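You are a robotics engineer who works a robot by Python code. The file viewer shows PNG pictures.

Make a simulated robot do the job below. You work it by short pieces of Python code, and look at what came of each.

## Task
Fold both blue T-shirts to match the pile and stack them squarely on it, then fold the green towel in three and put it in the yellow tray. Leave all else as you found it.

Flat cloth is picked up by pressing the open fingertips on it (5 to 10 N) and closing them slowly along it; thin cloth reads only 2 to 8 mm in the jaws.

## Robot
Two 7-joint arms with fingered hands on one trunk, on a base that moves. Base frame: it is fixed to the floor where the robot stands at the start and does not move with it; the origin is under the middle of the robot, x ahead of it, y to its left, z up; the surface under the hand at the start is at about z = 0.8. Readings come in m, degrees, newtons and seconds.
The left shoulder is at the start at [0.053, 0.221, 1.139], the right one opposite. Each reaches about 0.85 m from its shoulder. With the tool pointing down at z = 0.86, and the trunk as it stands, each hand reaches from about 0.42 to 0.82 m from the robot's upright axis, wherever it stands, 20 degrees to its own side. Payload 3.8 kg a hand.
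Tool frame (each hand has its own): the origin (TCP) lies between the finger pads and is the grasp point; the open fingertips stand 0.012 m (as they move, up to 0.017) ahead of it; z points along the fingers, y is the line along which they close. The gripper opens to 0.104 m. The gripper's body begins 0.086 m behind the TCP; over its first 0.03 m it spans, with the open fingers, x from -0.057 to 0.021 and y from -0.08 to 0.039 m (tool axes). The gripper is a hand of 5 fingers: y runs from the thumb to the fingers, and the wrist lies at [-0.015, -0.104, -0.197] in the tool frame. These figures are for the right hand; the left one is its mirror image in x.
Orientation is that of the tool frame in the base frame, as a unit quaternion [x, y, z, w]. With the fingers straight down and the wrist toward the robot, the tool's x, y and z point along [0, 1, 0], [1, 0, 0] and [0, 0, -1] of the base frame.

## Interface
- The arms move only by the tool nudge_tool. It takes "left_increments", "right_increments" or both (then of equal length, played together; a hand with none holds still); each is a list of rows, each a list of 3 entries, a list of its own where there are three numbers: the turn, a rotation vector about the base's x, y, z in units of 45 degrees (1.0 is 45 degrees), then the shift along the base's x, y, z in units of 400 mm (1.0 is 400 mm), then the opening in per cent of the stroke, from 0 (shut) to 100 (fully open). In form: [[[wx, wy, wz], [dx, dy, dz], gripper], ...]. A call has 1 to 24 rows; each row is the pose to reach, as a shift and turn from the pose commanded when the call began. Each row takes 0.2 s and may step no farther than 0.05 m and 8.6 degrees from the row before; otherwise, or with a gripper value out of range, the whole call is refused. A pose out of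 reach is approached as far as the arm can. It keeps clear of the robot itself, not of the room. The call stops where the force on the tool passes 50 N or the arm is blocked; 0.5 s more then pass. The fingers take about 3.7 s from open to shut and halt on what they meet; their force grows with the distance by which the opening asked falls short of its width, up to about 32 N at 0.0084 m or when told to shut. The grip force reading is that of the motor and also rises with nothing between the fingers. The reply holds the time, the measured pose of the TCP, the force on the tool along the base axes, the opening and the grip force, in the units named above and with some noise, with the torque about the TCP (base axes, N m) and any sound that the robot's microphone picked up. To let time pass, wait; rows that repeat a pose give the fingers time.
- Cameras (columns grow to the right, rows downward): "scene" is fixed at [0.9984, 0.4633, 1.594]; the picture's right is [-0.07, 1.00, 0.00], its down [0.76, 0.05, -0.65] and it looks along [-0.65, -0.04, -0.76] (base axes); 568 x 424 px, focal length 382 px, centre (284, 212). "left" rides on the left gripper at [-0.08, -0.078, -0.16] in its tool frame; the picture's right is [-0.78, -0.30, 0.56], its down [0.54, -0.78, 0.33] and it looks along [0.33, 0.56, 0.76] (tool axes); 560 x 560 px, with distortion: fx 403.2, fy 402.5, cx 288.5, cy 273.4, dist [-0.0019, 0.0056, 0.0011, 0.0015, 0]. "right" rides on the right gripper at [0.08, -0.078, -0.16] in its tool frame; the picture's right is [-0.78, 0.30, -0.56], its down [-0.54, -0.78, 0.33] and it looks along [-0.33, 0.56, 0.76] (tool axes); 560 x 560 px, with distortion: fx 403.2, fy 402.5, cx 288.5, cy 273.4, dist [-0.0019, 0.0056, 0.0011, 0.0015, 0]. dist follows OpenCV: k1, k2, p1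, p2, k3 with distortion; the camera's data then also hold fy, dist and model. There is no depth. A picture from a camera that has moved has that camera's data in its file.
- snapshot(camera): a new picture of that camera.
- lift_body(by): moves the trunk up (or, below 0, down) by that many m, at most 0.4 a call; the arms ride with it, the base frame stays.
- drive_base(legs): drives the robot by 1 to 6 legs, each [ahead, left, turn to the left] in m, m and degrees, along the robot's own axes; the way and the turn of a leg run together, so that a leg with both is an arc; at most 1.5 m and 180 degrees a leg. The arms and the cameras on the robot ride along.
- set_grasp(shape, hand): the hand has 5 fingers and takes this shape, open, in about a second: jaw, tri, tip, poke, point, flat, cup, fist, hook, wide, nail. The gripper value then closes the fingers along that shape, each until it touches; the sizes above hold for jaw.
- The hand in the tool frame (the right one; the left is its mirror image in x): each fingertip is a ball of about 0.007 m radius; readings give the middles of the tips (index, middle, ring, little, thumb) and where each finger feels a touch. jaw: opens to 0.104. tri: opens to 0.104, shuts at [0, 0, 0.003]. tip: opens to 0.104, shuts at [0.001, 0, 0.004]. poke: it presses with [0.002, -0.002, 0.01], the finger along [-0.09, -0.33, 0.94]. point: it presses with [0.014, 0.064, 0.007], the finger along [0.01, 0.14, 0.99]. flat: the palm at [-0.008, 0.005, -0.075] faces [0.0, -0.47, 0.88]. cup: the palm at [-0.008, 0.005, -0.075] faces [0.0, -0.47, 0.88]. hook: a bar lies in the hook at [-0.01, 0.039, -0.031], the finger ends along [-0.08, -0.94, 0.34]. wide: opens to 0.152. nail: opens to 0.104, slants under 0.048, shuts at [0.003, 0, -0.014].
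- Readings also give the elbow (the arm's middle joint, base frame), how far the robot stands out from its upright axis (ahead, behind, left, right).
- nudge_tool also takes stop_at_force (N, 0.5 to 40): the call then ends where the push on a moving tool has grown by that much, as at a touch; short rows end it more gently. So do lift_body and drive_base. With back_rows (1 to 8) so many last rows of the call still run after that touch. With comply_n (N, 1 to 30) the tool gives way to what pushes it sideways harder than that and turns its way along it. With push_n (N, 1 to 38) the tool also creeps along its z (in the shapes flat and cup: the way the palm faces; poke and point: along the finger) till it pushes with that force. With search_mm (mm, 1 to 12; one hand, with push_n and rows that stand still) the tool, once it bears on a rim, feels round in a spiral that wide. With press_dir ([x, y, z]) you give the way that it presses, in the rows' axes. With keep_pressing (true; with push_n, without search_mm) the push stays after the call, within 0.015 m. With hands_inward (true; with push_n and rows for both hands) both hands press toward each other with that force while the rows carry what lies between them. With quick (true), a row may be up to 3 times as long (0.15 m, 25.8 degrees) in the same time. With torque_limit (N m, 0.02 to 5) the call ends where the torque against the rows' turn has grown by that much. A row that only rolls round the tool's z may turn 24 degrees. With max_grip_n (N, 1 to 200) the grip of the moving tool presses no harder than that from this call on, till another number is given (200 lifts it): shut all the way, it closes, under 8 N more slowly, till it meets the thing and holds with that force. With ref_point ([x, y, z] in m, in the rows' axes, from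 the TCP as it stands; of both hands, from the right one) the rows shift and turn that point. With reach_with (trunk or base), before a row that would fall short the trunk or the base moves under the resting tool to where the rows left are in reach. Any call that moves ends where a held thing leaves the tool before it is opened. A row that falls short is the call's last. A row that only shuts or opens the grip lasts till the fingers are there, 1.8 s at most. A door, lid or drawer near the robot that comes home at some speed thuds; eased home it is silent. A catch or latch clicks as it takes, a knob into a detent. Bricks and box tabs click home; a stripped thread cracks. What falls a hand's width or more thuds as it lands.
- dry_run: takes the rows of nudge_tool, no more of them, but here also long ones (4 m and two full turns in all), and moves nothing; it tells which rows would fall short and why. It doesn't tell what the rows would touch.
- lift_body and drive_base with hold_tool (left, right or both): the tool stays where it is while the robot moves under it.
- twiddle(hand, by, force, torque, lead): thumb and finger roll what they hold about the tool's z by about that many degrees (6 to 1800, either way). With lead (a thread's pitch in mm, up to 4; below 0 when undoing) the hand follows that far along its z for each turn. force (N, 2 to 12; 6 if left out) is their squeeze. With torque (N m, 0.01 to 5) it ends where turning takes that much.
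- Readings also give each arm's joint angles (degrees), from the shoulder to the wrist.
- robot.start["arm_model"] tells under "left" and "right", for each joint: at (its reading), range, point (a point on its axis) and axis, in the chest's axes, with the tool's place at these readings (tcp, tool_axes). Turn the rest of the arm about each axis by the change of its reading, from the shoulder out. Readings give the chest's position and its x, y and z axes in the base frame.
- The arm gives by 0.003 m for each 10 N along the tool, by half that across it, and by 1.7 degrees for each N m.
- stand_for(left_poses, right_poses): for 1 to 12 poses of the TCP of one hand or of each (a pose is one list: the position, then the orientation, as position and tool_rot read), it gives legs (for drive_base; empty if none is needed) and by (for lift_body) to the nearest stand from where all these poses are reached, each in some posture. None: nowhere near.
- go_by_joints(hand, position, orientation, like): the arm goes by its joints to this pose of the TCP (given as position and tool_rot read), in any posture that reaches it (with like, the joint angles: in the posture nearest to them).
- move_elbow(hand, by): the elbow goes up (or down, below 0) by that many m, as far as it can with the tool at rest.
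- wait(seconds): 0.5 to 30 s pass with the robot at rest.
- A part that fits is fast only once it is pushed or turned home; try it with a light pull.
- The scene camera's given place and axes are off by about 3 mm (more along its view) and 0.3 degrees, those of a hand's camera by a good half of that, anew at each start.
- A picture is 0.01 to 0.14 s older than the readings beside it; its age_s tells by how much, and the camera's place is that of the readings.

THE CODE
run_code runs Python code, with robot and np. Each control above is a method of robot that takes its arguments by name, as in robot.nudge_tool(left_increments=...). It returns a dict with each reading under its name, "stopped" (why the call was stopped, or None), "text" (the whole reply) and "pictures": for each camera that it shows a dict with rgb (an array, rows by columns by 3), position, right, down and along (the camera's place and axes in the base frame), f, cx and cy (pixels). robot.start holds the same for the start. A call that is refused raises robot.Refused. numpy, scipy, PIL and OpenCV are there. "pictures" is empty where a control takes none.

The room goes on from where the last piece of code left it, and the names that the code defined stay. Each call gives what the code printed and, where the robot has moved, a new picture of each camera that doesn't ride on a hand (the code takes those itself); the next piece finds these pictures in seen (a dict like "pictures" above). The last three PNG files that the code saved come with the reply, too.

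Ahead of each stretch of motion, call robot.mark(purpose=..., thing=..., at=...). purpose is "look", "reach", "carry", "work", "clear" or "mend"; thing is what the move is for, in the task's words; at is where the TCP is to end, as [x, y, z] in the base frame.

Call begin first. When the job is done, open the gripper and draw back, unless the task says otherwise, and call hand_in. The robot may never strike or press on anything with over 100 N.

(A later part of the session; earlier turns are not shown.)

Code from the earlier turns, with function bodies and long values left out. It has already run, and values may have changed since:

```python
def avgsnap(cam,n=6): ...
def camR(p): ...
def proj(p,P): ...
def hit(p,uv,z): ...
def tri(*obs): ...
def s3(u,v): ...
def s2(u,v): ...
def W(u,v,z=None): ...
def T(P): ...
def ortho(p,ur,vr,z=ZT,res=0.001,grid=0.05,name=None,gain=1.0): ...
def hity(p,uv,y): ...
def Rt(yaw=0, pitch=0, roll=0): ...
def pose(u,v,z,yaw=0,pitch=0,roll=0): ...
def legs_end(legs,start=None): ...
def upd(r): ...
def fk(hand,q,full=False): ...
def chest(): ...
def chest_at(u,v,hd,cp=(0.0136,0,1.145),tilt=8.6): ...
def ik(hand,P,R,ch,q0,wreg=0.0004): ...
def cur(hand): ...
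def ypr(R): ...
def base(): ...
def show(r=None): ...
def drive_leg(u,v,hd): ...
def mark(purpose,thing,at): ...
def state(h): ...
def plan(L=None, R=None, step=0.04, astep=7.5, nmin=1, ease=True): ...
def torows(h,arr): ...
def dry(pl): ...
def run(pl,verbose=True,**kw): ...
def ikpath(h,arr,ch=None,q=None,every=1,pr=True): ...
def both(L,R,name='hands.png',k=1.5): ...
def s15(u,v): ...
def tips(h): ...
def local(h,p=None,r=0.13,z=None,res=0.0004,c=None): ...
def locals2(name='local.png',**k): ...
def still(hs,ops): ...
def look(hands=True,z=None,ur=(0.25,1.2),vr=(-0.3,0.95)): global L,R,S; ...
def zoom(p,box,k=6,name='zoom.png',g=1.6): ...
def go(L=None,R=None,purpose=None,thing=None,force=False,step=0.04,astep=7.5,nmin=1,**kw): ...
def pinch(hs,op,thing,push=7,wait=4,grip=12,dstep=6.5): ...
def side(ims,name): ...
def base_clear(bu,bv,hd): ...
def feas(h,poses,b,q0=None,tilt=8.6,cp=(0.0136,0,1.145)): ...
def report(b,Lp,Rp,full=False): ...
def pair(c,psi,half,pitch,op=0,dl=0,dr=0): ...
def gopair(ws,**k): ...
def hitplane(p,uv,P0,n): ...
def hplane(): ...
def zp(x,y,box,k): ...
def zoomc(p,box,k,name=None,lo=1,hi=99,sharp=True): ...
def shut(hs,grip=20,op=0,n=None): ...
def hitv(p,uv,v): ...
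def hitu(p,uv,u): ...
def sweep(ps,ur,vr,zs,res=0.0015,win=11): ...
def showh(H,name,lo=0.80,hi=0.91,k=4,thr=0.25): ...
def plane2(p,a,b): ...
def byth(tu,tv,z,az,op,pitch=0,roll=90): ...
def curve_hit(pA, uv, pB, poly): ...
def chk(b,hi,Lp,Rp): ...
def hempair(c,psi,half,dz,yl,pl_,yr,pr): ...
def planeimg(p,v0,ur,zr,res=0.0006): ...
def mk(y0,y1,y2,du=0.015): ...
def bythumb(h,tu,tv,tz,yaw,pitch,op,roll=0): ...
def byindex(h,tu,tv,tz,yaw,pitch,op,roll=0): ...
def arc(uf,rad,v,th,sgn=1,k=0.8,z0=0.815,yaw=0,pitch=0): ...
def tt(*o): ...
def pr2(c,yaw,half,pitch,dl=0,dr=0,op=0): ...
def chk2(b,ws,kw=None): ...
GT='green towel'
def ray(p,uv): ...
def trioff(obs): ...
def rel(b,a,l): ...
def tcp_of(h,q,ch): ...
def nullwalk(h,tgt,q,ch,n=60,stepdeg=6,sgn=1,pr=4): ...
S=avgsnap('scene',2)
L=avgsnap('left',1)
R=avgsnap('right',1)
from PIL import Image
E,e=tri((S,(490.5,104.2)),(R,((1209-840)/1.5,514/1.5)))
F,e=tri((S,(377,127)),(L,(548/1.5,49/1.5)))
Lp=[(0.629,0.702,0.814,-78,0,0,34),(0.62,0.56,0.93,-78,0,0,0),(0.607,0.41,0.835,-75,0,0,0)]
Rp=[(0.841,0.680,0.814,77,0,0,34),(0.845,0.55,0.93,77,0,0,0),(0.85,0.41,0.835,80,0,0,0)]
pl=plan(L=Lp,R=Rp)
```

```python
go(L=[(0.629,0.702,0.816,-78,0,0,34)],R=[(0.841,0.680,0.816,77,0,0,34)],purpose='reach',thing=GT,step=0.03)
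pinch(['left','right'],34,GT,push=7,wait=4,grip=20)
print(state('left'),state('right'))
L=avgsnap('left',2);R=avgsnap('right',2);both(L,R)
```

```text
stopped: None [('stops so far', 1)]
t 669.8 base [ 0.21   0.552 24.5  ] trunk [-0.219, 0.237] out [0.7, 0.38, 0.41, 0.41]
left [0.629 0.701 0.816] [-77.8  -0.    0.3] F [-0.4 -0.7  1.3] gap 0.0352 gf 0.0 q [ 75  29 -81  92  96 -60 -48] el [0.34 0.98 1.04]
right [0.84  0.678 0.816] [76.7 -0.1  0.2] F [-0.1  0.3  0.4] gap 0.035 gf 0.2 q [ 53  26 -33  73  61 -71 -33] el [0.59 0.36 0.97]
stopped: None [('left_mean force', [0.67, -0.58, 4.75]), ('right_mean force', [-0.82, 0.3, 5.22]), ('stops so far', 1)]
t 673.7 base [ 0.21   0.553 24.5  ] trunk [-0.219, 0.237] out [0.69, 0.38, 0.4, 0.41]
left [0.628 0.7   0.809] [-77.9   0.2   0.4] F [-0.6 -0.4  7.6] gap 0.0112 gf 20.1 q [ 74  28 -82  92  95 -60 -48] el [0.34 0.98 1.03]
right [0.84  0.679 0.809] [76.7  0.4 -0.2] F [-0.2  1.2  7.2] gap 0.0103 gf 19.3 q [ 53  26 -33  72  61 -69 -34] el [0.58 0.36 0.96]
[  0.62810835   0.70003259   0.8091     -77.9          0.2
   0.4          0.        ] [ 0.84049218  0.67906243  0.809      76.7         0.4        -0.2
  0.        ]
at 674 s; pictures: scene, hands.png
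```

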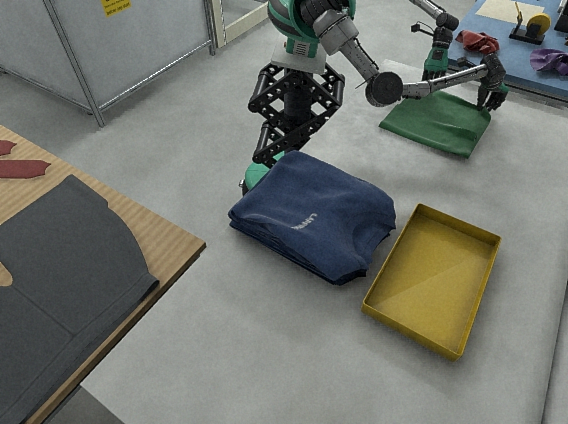

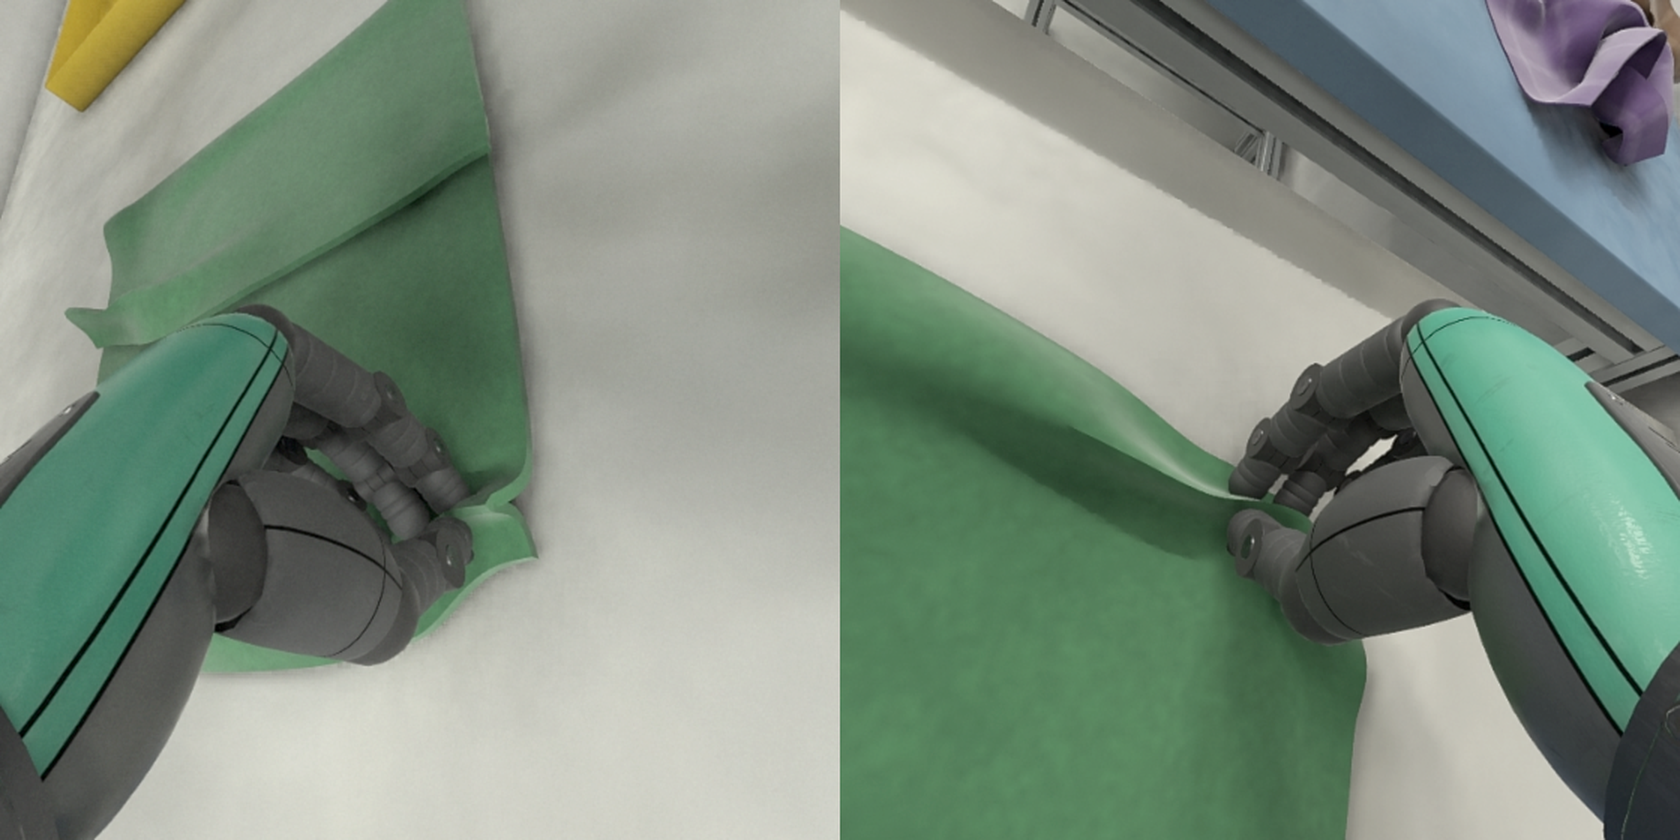

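```python
Lw=[(0.628,0.668,0.848,-78,0,0,0),(0.624,0.62,0.895,-78,-4,0,0),(0.62,0.56,0.915,-78,-9,0,0),(0.615,0.50,0.90,-78,-14,0,0),(0.612,0.465,0.868,-78,-17,0,0)]
Rw=[(0.840,0.652,0.848,77,0,0,0),(0.840,0.61,0.89,79,5,0,0),(0.840,0.555,0.91,81,11,0,0),(0.839,0.50,0.897,83,17,0,0),(0.838,0.467,0.866,85,22,0,0)]
pl=plan(L=Lw+[(0.608,0.42,0.835,-78,-20,0,0)],R=Rw+[(0.836,0.425,0.835,85,25,0,0)])
print(dry(pl))
ikpath('left',pl['left'],every=3);ikpath('right',pl['right'],every=3)
S=avgsnap('scene',4);ortho(S,(0.5,1.0),(0.3,0.85),z=0.803,name='map.png',gain=1.4)
```

```text
[('left hand would fall short', 'row 10 (row 10: joint 2 at its end (1 is at the shoulder); short by 0.012 m and 1.0 degrees; no clear posture reaches the last pose from here; it does with the base -0.071 m ahead and -0.071 to the left; it does with the tool turned by [-25.0, -14.0, 7.0] degrees about the base axes; with reach_with the robot looks for a place from which the rows are in reach)')]
left [  0.63   0.69   0.82 -77.95   0.17   0.19] err 0.000 0.0 [ 75  27 -81  93  95 -61 -46] [0.35 0.98 1.04]
left [  0.62   0.6    0.9  -78.    -5.29   0.  ] err 0.000 0.0 [ 86  15 -82  95  92 -67 -27] [0.4  0.94 1.08]
left [  0.61   0.49   0.9  -78.   -14.52   0.  ] err 0.000 0.0 [ 90  -8 -87  82  87 -71 -14] [0.45 0.83 1.1 ]
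left [  0.61   0.42   0.83 -78.   -20.     0.  ] err 0.011 3.6 [ 81 -20 -90  71  76 -70 -12] [0.45 0.76 1.06]
right [ 0.84  0.67  0.82 76.75  0.09 -0.09] err 0.000 0.0 [ 53  27 -32  74  62 -72 -33] [0.59 0.35 0.97]
right [ 0.84  0.6   0.9  79.55  6.56  0.  ] err 0.000 0.0 [ 48  39 -21  86  74 -77 -38] [0.58 0.29 0.98]
right [ 0.84  0.49  0.89 83.33 17.81  0.  ] err 0.000 0.0 [ 32  44  -1  86  90 -80 -57] [0.53 0.23 0.96]
right [ 0.84  0.42  0.83 85.   25.    0.  ] err 0.000 0.0 [ 23  43   9  74  98 -84 -77] [0.51 0.22 0.94]
at 674 s; pictures: scene, map.png
```

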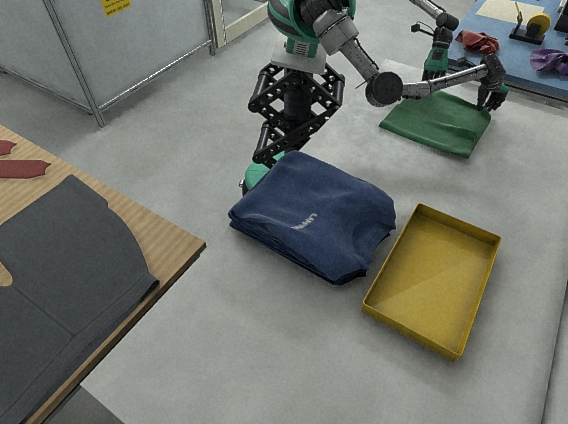

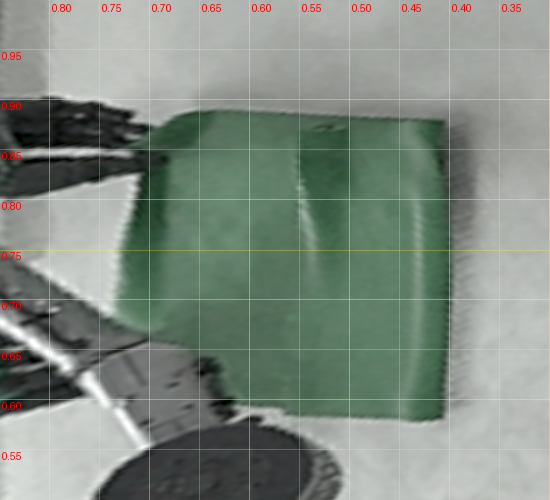

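```python
Lw=[(0.628,0.670,0.848,-78,0,0,0),(0.624,0.625,0.893,-77,-2,0,0),(0.62,0.568,0.912,-76,-5,0,0),(0.615,0.51,0.90,-75,-8,0,0),(0.612,0.472,0.868,-74,-10,0,0)]
Rw=[(0.840,0.654,0.848,77,0,0,0),(0.840,0.614,0.888,79,5,0,0),(0.840,0.562,0.907,81,11,0,0),(0.839,0.508,0.896,83,17,0,0),(0.838,0.472,0.866,85,22,0,0)]
go(L=Lw,R=Rw,purpose='work',thing=GT,step=0.025)
look(ur=(0.5,1.0),vr=(0.3,0.85))
zoomc(S,(365,70,505,170),8,'z.png')
```

```text
stopped: None [('stops so far', 1)]
t 676.8 base [ 0.21   0.552 24.5  ] trunk [-0.219, 0.237] out [0.59, 0.38, 0.34, 0.55]
left [0.613 0.473 0.865] [-74.4 -10.2  -0.3] F [ 3.  -0.9  1. ] gap 0.0062 gf 20.0 q [ 86  -8 -89  83  82 -64 -10] el [0.45 0.83 1.08]
right [0.837 0.471 0.862] [85.1 21.6  0.1] F [-3.6  0.4 -0.1] gap 0.0053 gf 20.2 q [ 27  46   1  81  98 -78 -67] el [0.52 0.22 0.96]
at 677 s; pictures: scene, map.png, hands.png, z.png
```

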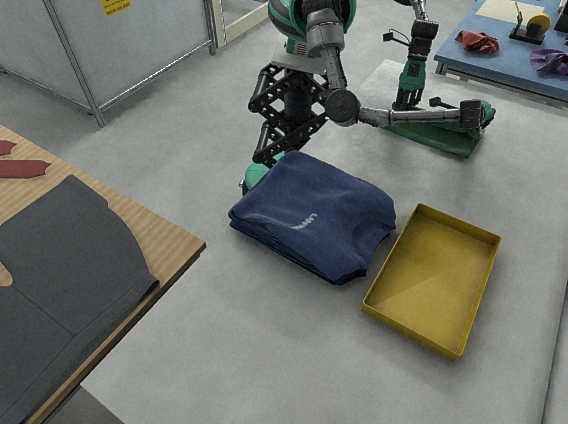

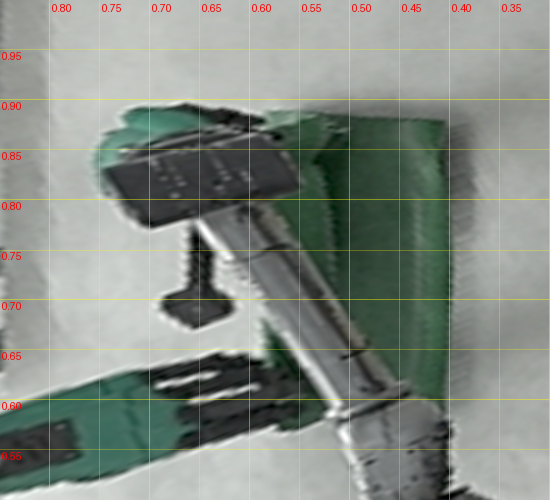

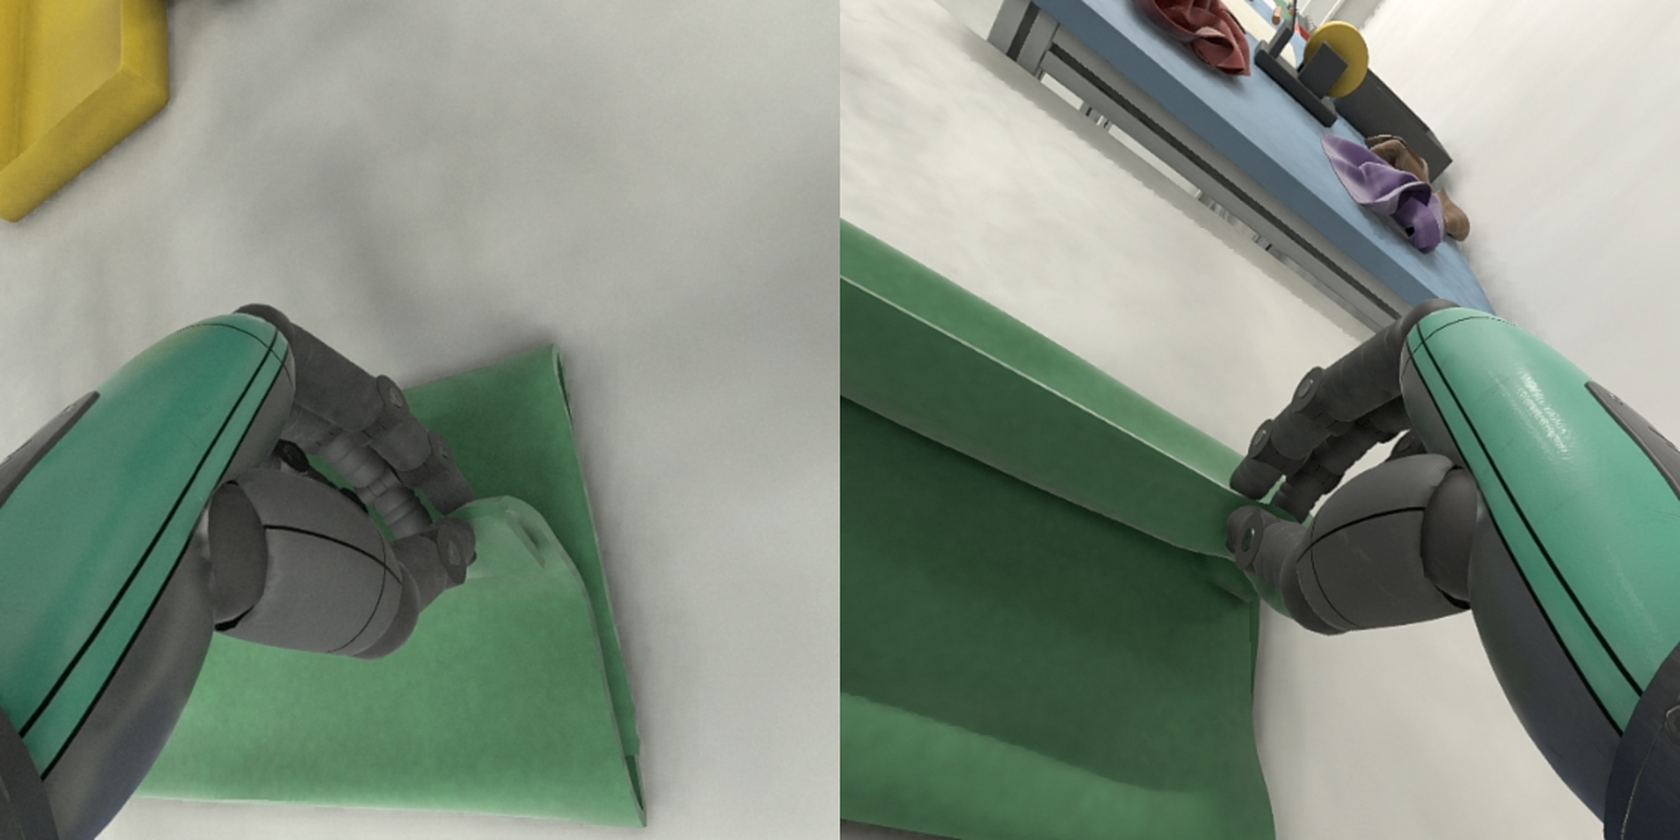

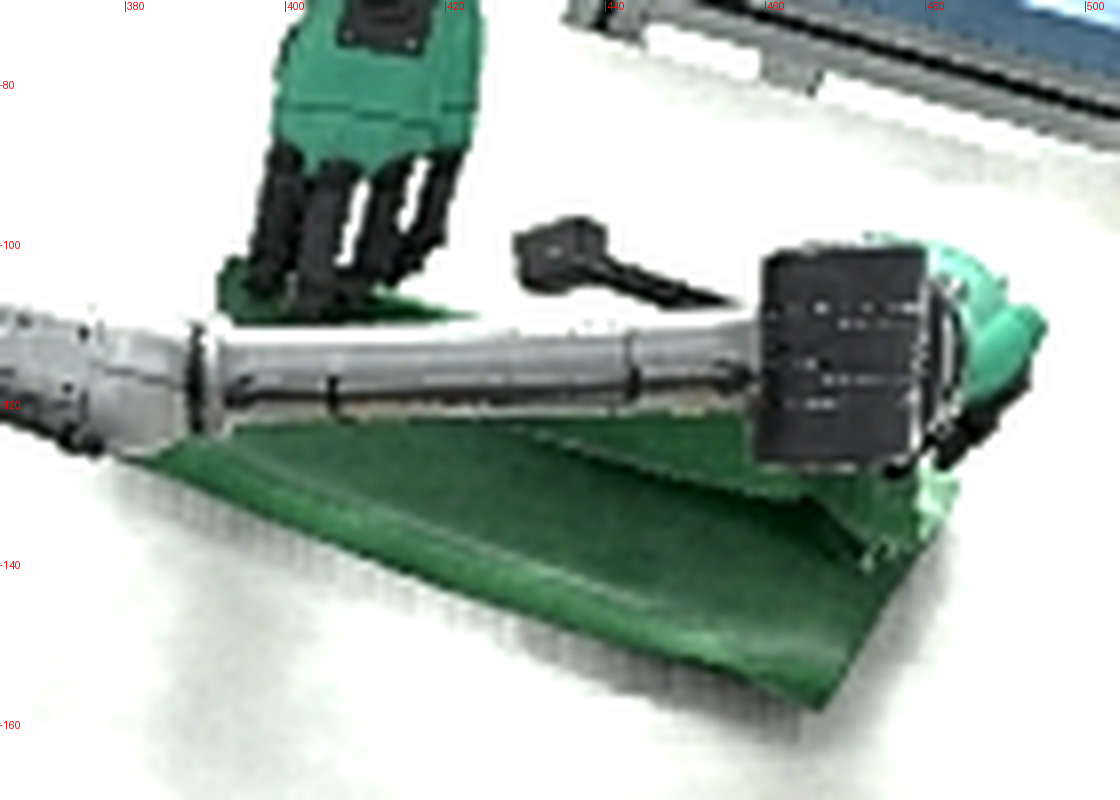

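```python
for nm,uv,z in [('fold2 near',(645,826),0.812),('inner',(636,755),0.808),('fold1',(555,345),0.812),('fold2 mid',(140,797),0.815)]:
    print(nm,T(hit(L,(uv[0]/1.5,uv[1]/1.5),z)))
for uv in [(840,222),(1040,335),(1240,448)]:
    print([T(hit(R,((uv[0]-840)/1.5,uv[1]/1.5),z)).round(3) for z in (0.815,0.825,0.835)])
print(T(R['position']),T(L['position']))
zoomc(L,(290,200,450,560),3,'zl.png');zoomc(R,(180,240,360,480),4,'zr.png')
```

```text
fold2 near [0.58829477 0.57453528 0.812     ]
inner [0.58673302 0.55520748 0.808     ]
fold1 [0.57828786 0.40684938 0.812     ]
fold2 mid [0.83505381 0.56183283 0.815     ]
[array([0.677, 0.558, 0.815]), array([0.681, 0.545, 0.825]), array([0.685, 0.533, 0.835])]
[array([0.755, 0.558, 0.815]), array([0.754, 0.545, 0.825]), array([0.753, 0.533, 0.835])]
[array([0.858, 0.559, 0.815]), array([0.851, 0.546, 0.825]), array([0.845, 0.533, 0.835])]
[0.74538879 0.3462542  0.9831    ] [0.52377167 0.49816938 1.037     ]
at 677 s; pictures: zl.png, zr.png
```

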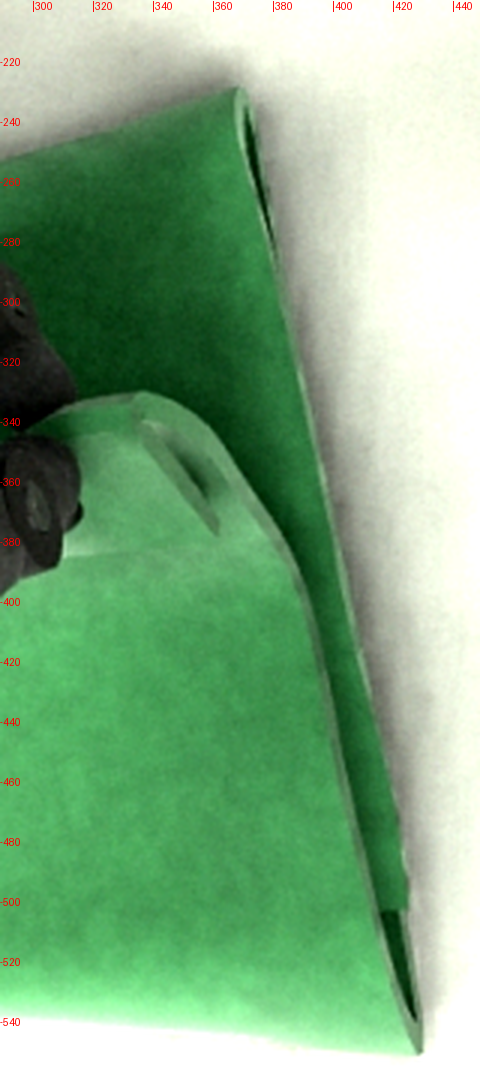

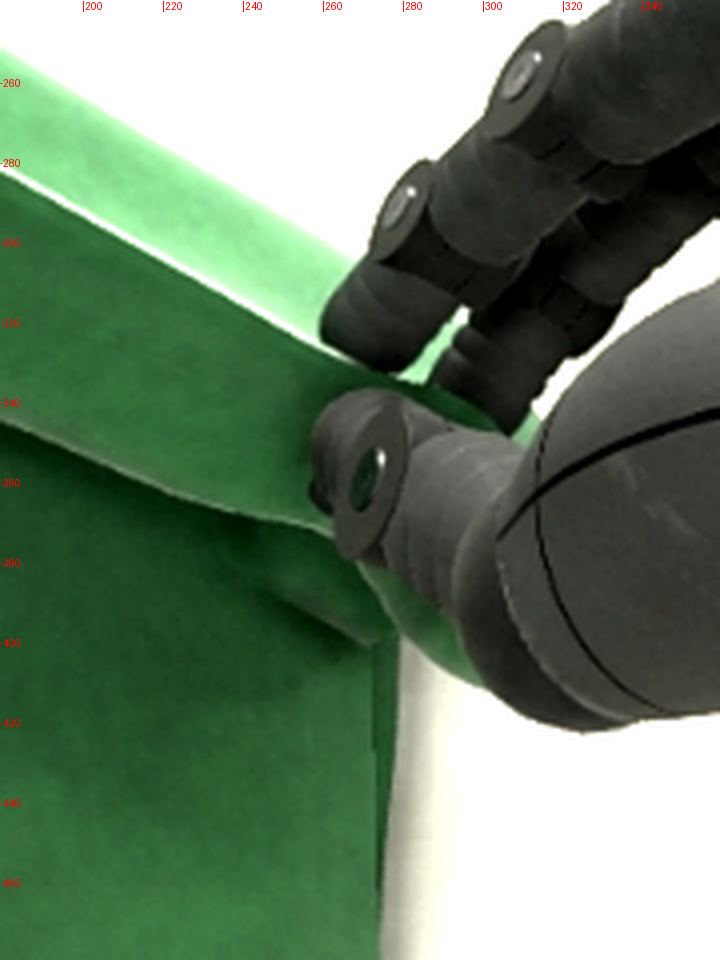

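```python
go(L=[(0.616,0.457,0.85,-74,-9,0,0),(0.618,0.445,0.837,-74,-7,0,0)],R=[(0.837,0.452,0.851,85,20,0,0),(0.837,0.438,0.84,85,14,0,0)],purpose='work',thing=GT,step=0.015)
L=avgsnap('left',2);R=avgsnap('right',2);both(L,R,name='h0.png')
go(L=[(0.618,0.445,0.839,-74,-5,0,45)],R=[(0.837,0.438,0.843,85,10,0,45)],purpose='clear',thing=GT,nmin=8)
L=avgsnap('left',2);R=avgsnap('right',2);both(L,R)
```

```text
stopped: None [('stops so far', 1)]
t 678.1 base [ 0.21   0.552 24.5  ] trunk [-0.219, 0.237] out [0.58, 0.38, 0.34, 0.56]
left [0.617 0.444 0.837] [-73.7  -7.2   0. ] F [ 1.1 -0.5  1.2] gap 0.0062 gf 20.1 q [ 82 -11 -91  78  79 -59 -10] el [0.45 0.81 1.06]
right [0.838 0.437 0.84 ] [85.2 14.2 -0. ] F [-2.   0.4  0.1] gap 0.0053 gf 20.0 q [ 26  49  -1  80  94 -80 -68] el [0.52 0.21 0.97]
stopped: None [('stops so far', 1)]
t 680.2 base [ 0.21   0.552 24.5  ] trunk [-0.219, 0.237] out [0.59, 0.38, 0.34, 0.55]
left [0.618 0.445 0.839] [-74.2  -5.2   0.1] F [-0.4 -0.9  0.8] gap 0.0451 gf 0.0 q [ 82 -10 -91  80  79 -58 -11] el [0.45 0.82 1.06]
right [0.837 0.438 0.842] [85.1 10.  -0. ] F [-0.2 -0.  -0.4] gap 0.0433 gf 0.1 q [ 28  50  -4  81  91 -80 -64] el [0.53 0.21 0.97]
at 680 s; pictures: scene, h0.png, hands.png
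```

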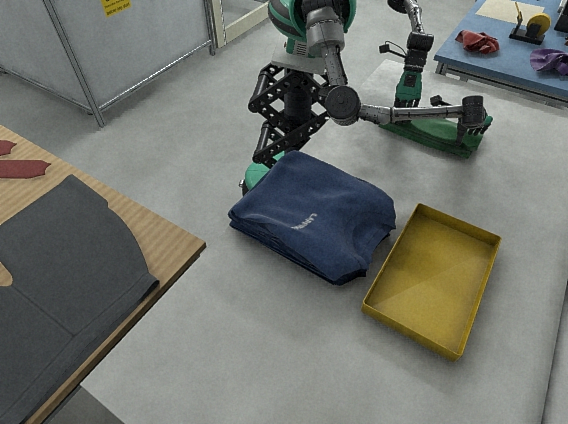

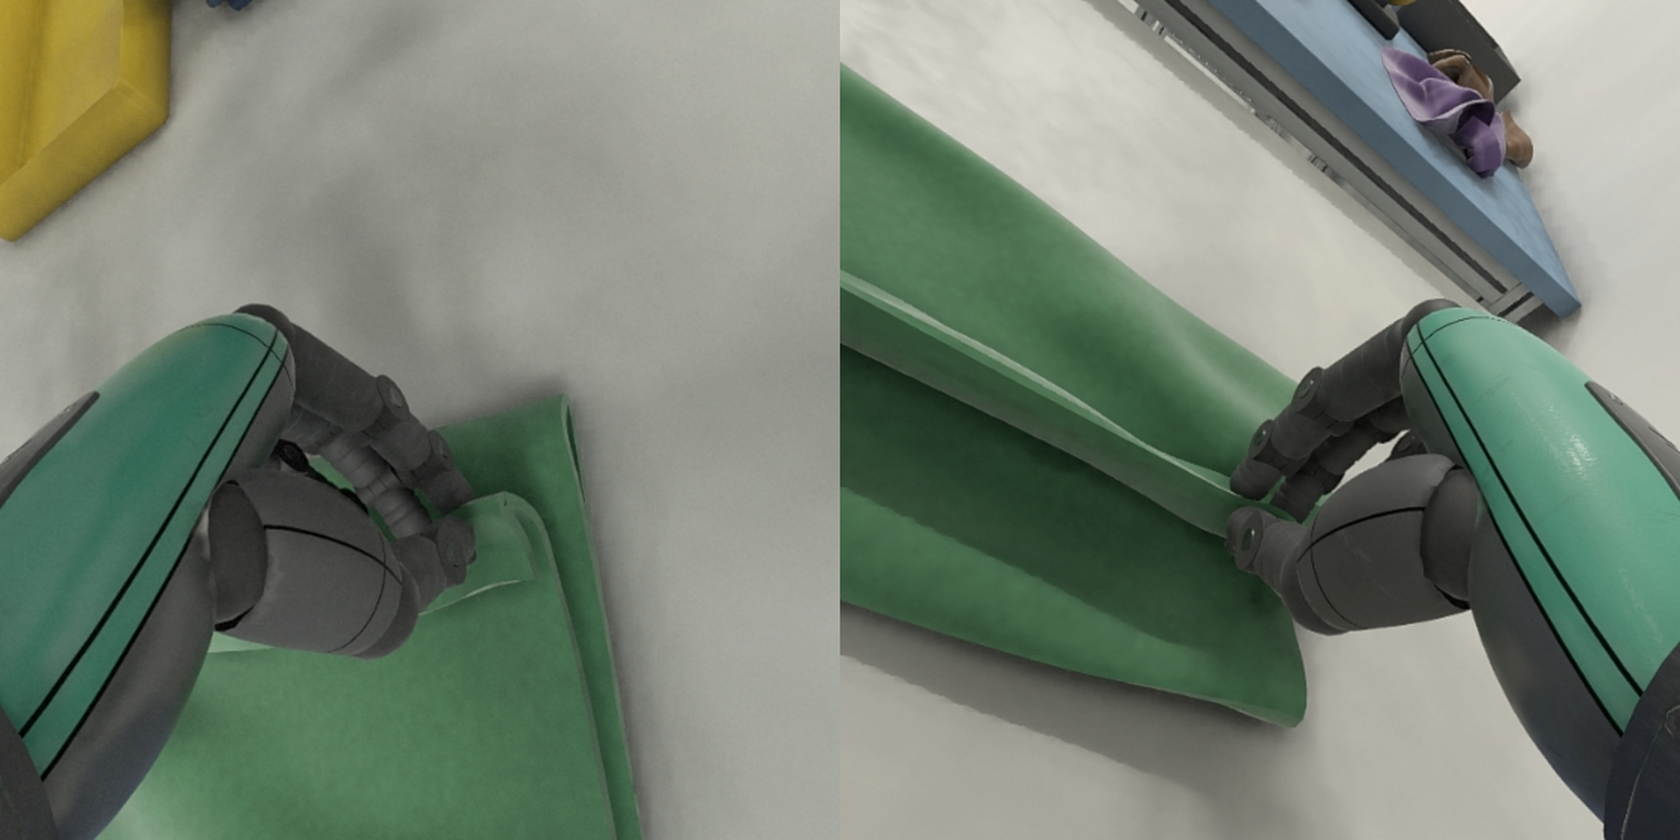

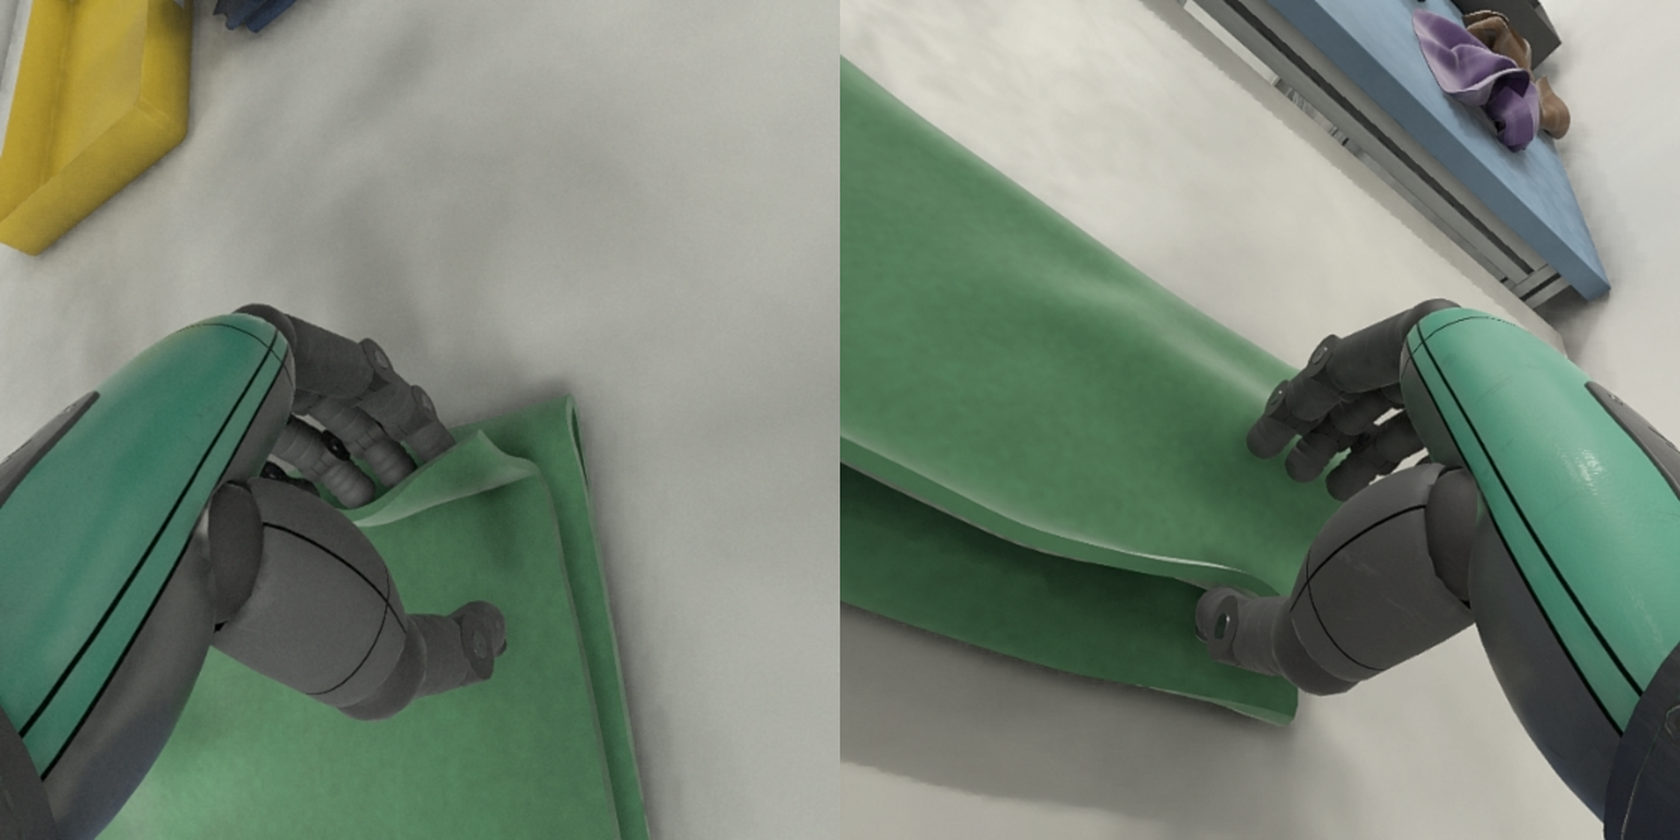

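```python
go(L=[(0.618,0.415,0.843,-74,-2,0,50),(0.618,0.392,0.853,-73,0,0,50),(0.62,0.385,0.90,-68,0,0,50)],
   R=[(0.837,0.408,0.846,85,5,0,50),(0.837,0.385,0.856,85,2,0,50),(0.837,0.38,0.90,85,0,0,50)],purpose='clear',thing=GT,step=0.02)
look(ur=(0.5,1.0),vr=(0.25,0.8))
zoomc(S,(365,70,505,170),8,'z.png')
```

```text
stopped: None [('stops so far', 1)]
t 682.2 base [ 0.21   0.552 24.5  ] trunk [-0.219, 0.237] out [0.57, 0.38, 0.34, 0.57]
left [0.62  0.385 0.9  ] [-68.    0.3  -0.4] F [-0.5 -0.9  0.8] gap 0.051 gf 0.1 q [ 85 -16 -87  79  76 -57   2] el [0.45 0.79 1.08]
right [0.837 0.381 0.9  ] [85.   0.1  0.2] F [-0.1  0.3 -0.1] gap 0.0502 gf 0.0 q [ 33  58  -4  83  90 -90 -59] el [0.54 0.19 1.01]
at 682 s; pictures: scene, map.png, hands.png, z.png
```

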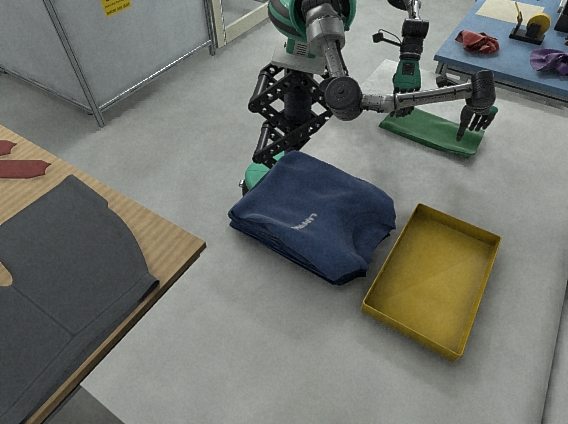

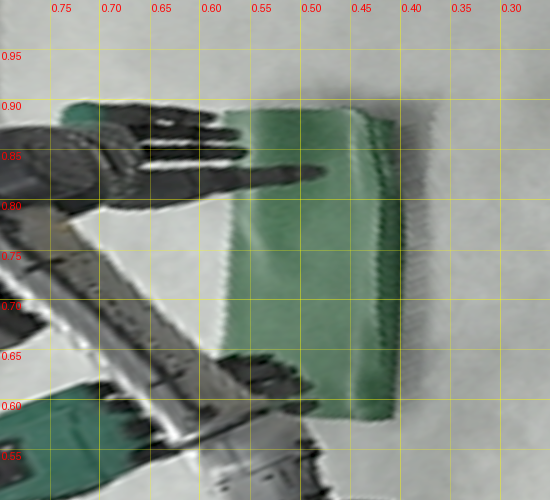

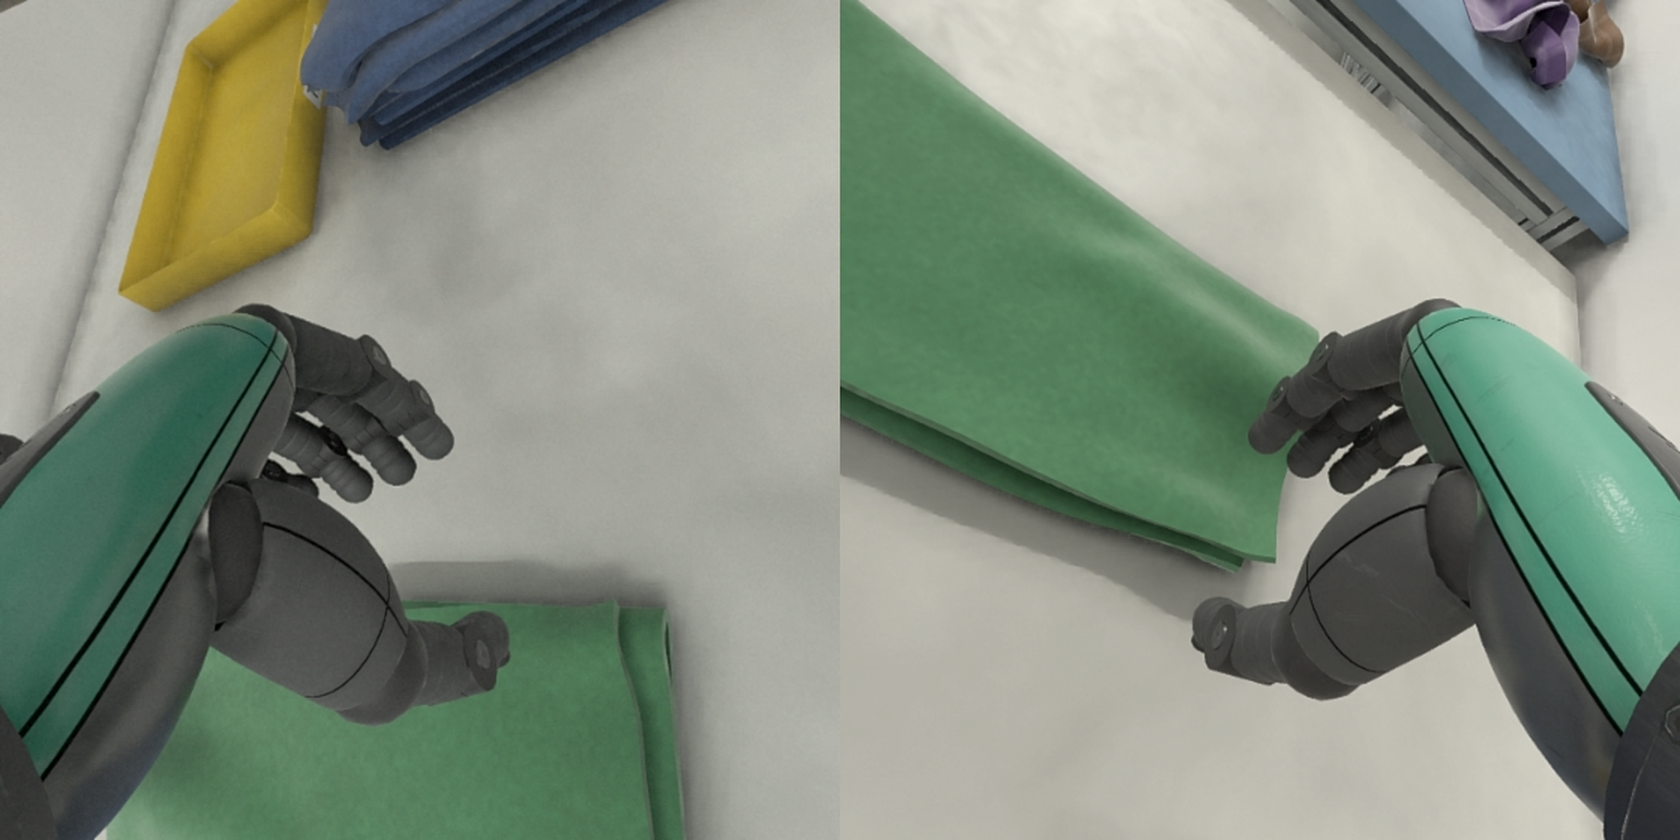

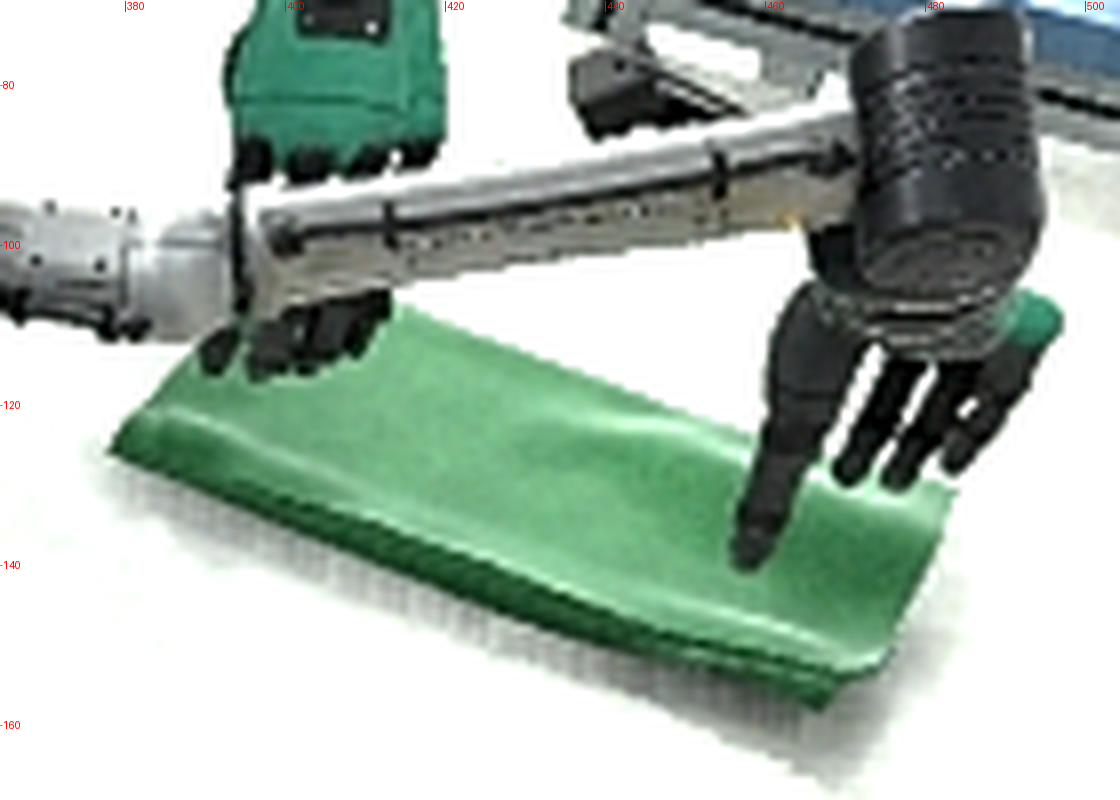

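```python
def Rp_(x,y): return (R,((x-840)/1.5,y/1.5))
def Lp_(x,y): return (L,(x/1.5,y/1.5))
for nm,a,b in [('far flap corner',Rp_(1275,560),(S,(475.5,151))),('far fold1',Rp_(1240,570),(S,(467,158))),('far fold2',Rp_(1318,332),(S,(484,130.5))),('near fold1',Lp_(664,608),(S,(378,125.5))),('near flap',Lp_(615,600),(S,(383,121)))]:
    P,e=tri(a,b);print(nm,T(P).round(3),np.round(e,4))
ortho(R,(0.5,1.0),(0.25,0.8),z=0.815,name='oR.png',gain=1.3)
for uv in [(418.5,204),(500,237.5),(456.5,355),(362.5,302)]:
    print(T(hit(S,uv,0.845)).round(3))
print(T(tri((S,(418.5,204)),Lp_(278,207))[0]),T(tri((S,(500,237.5)),Lp_(119,291))[0]),T(tri((S,(456.5,355)),Lp_(186,45))[0]))
zoomc(S,(340,180,520,380),5,'z.png')
```

```text
far flap corner [0.888 0.399 0.839] [0.0057 0.0057]
far fold1 [0.879 0.393 0.814] [0.0002 0.0002]
far fold2 [0.887 0.541 0.823] [0.0024 0.0024]
near fold1 [0.581 0.405 0.807] [0.0014 0.0014]
near flap [0.593 0.404 0.83 ] [0.0023 0.0023]
[0.823 0.101 0.845]
[1.029 0.103 0.845]
[ 1.024 -0.24   0.845]
[ 0.821 -0.236  0.845]
[0.81993358 0.11078365 0.83247064] [1.02868643 0.11082548 0.83462586] [ 1.02741554 -0.23150517  0.83175983]
at 682 s; pictures: oR.png, z.png
```

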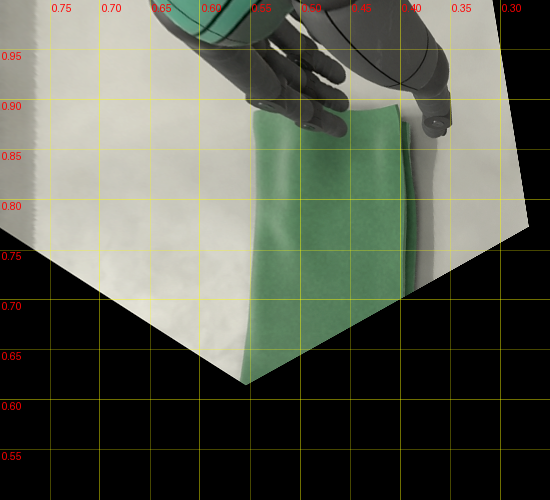

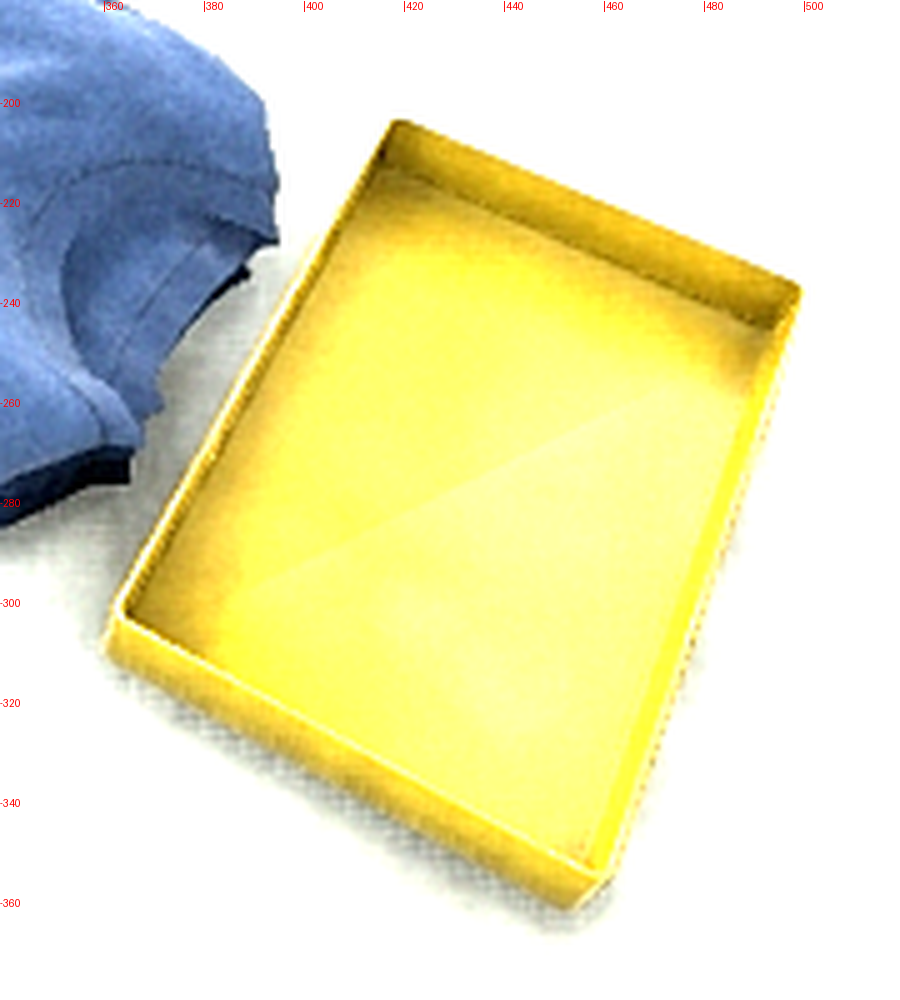

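```python
for b in [(0.216,0.2,26),(0.216,0.14,26),(0.216,0.08,26),(0.2,0.16,35),(0.19,0.12,45)]:
    Lp=[(0.625,0.42,0.815,66,8,0,50),(0.625,0.42,0.815,75,18,0,50),(0.64,0.45,0.98,66,8,0,0)]
    Rp=[(0.84,0.41,0.815,88,8,0,50),(0.84,0.41,0.815,88,20,0,50),(0.85,0.44,0.98,88,8,0,0)]
    chk(b,0,Lp,Rp)
```

```text
(0.216, 0.2, 26) (0.226, 0.029)
    l [ 0.62  0.42  0.82 66.    8.    0.   50.  ] e0 m3 [  79   16  -96  103   33 -112  124] [0.39 0.59 1.04]
    l [ 0.62  0.42  0.82 75.   18.    0.   50.  ] e0 m3 [  94    3 -114   95   52 -112  145] [0.43 0.54 1.11]
    l [ 0.64  0.45  0.98 66.    8.    0.    0.  ] e0 m5 [ 110   19  -98  107   63 -110  122] [0.39 0.61 1.19]
    r [ 0.84  0.41  0.82 88.    8.    0.   50.  ] e0 m38 [ 61  19 -40  58  74 -63 -48] [0.61 0.06 0.98]
    r [ 0.84  0.41  0.82 88.   20.    0.   50.  ] e0 m41 [ 53  21 -32  61  82 -58 -58] [0.59 0.04 0.96]
    r [ 0.85  0.44  0.98 88.    8.    0.    0.  ] e0 m36 [ 78  16 -39  56  73 -76 -38] [0.64 0.09 1.06]
(0.216, 0.14, 26) (0.166, 0.029)
    l [ 0.62  0.42  0.82 66.    8.    0.   50.  ] e0 m8 [  80   25  -95  106   32 -107  120] [0.36 0.56 1.05]
    l [ 0.62  0.42  0.82 75.   18.    0.   50.  ] e0 m3 [  90   14 -110  100   41 -112  137] [0.4  0.53 1.09]
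    l [ 0.64  0.45  0.98 66.    8.    0.    0.  ] e0 m6 [ 106   29  -94  109   55 -109  114] [0.36 0.58 1.17]
    r [ 0.84  0.41  0.82 88.    8.    0.   50.  ] e0 m22 [ 66   7 -35  42  67 -62 -52] [0.6  0.06 1.  ]
    r [ 0.84  0.41  0.82 88.   20.    0.   50.  ] e0 m29 [ 59   9 -29  49  74 -58 -61] [0.59 0.04 0.97]
    r [ 0.85  0.44  0.98 88.    8.    0.    0.  ] e0 m17 [ 85   2 -35  37  67 -73 -44] [0.62 0.1  1.09]
(0.216, 0.08, 26) (0.106, 0.029)
    l [ 0.62  0.42  0.82 66.    8.    0.   50.  ] e0 m14 [  80   34  -94  107   30 -101  114] [0.33 0.53 1.05]
    l [ 0.62  0.42  0.82 75.   18.    0.   50.  ] e0 m3 [  80   26  -98  102   26 -112  124] [0.36 0.51 1.05]
    l [ 0.64  0.45  0.98 66.    8.    0.    0.  ] e0 m5 [  94   37  -82  109   44 -110  101] [0.32 0.55 1.12]
    r [ 0.84  0.41  0.82 88.    8.    0.   50.  ] e10 m-9 [ 82  -6 -54  11  90 -51 -63] [0.59 0.08 1.07]
    r [ 0.84  0.41  0.82 88.   20.    0.   50.  ] e2 m-15 [ 80  -7 -44   5 100 -50 -81] [0.59 0.08 1.07]
    r [ 0.85  0.44  0.98 88.    8.    0.    0.  ] e18 m-9 [ 97  -8 -57  11  90 -61 -52] [0.59 0.09 1.15]
(0.2, 0.16, 35) (0.207, 0.037)
    l [ 0.62  0.42  0.82 66.    8.    0.   50.  ] e0 m8 [  72    9  -87   93   22 -107  108] [0.32 0.54 1.01]
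    l [ 0.62  0.42  0.82 75.   18.    0.   50.  ] e0 m3 [  82    1 -102   86   31 -112  125] [0.36 0.51 1.05]
    l [ 0.64  0.45  0.98 66.    8.    0.    0.  ] e0 m4 [  97   12  -85   96   45 -111  105] [0.34 0.56 1.13]
    r [ 0.84  0.41  0.82 88.    8.    0.   50.  ] e0 m39 [ 58  24 -32  59  70 -64 -47] [0.61 0.05 0.98]
    r [ 0.84  0.41  0.82 88.   20.    0.   50.  ] e0 m42 [ 50  25 -25  62  79 -58 -56] [0.6  0.03 0.95]
    r [ 0.85  0.44  0.98 88.    8.    0.    0.  ] e0 m36 [ 76  21 -32  56  69 -77 -37] [0.64 0.09 1.05]
(0.19, 0.12, 45) (0.191, 0.043)
    l [ 0.62  0.42  0.82 66.    8.    0.   50.  ] e0 m18 [ 76   0 -91  82  24 -97 102] [0.28 0.48 1.03]
    l [ 0.62  0.42  0.82 75.   18.    0.   50.  ] e0 m10 [  76   -7  -95   75   18 -105  111] [0.3  0.45 1.02]
    l [ 0.64  0.45  0.98 66.    8.    0.    0.  ] e0 m9 [  90    1  -77   83   33 -106   90] [0.29 0.5  1.1 ]
    r [ 0.84  0.41  0.82 88.    8.    0.   50.  ] e0 m42 [ 52  29 -22  62  66 -65 -44] [0.62 0.05 0.97]
    r [ 0.84  0.41  0.82 88.   20.    0.   50.  ] e0 m46 [ 44  29 -14  66  75 -58 -54] [0.6  0.03 0.95]
    r [ 0.85  0.44  0.98 88.    8.    0.    0.  ] e0 m36 [ 71  27 -23  60  64 -79 -35] [0.65 0.09 1.04]
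at 682 s; pictures: none, as the robot has not moved
```

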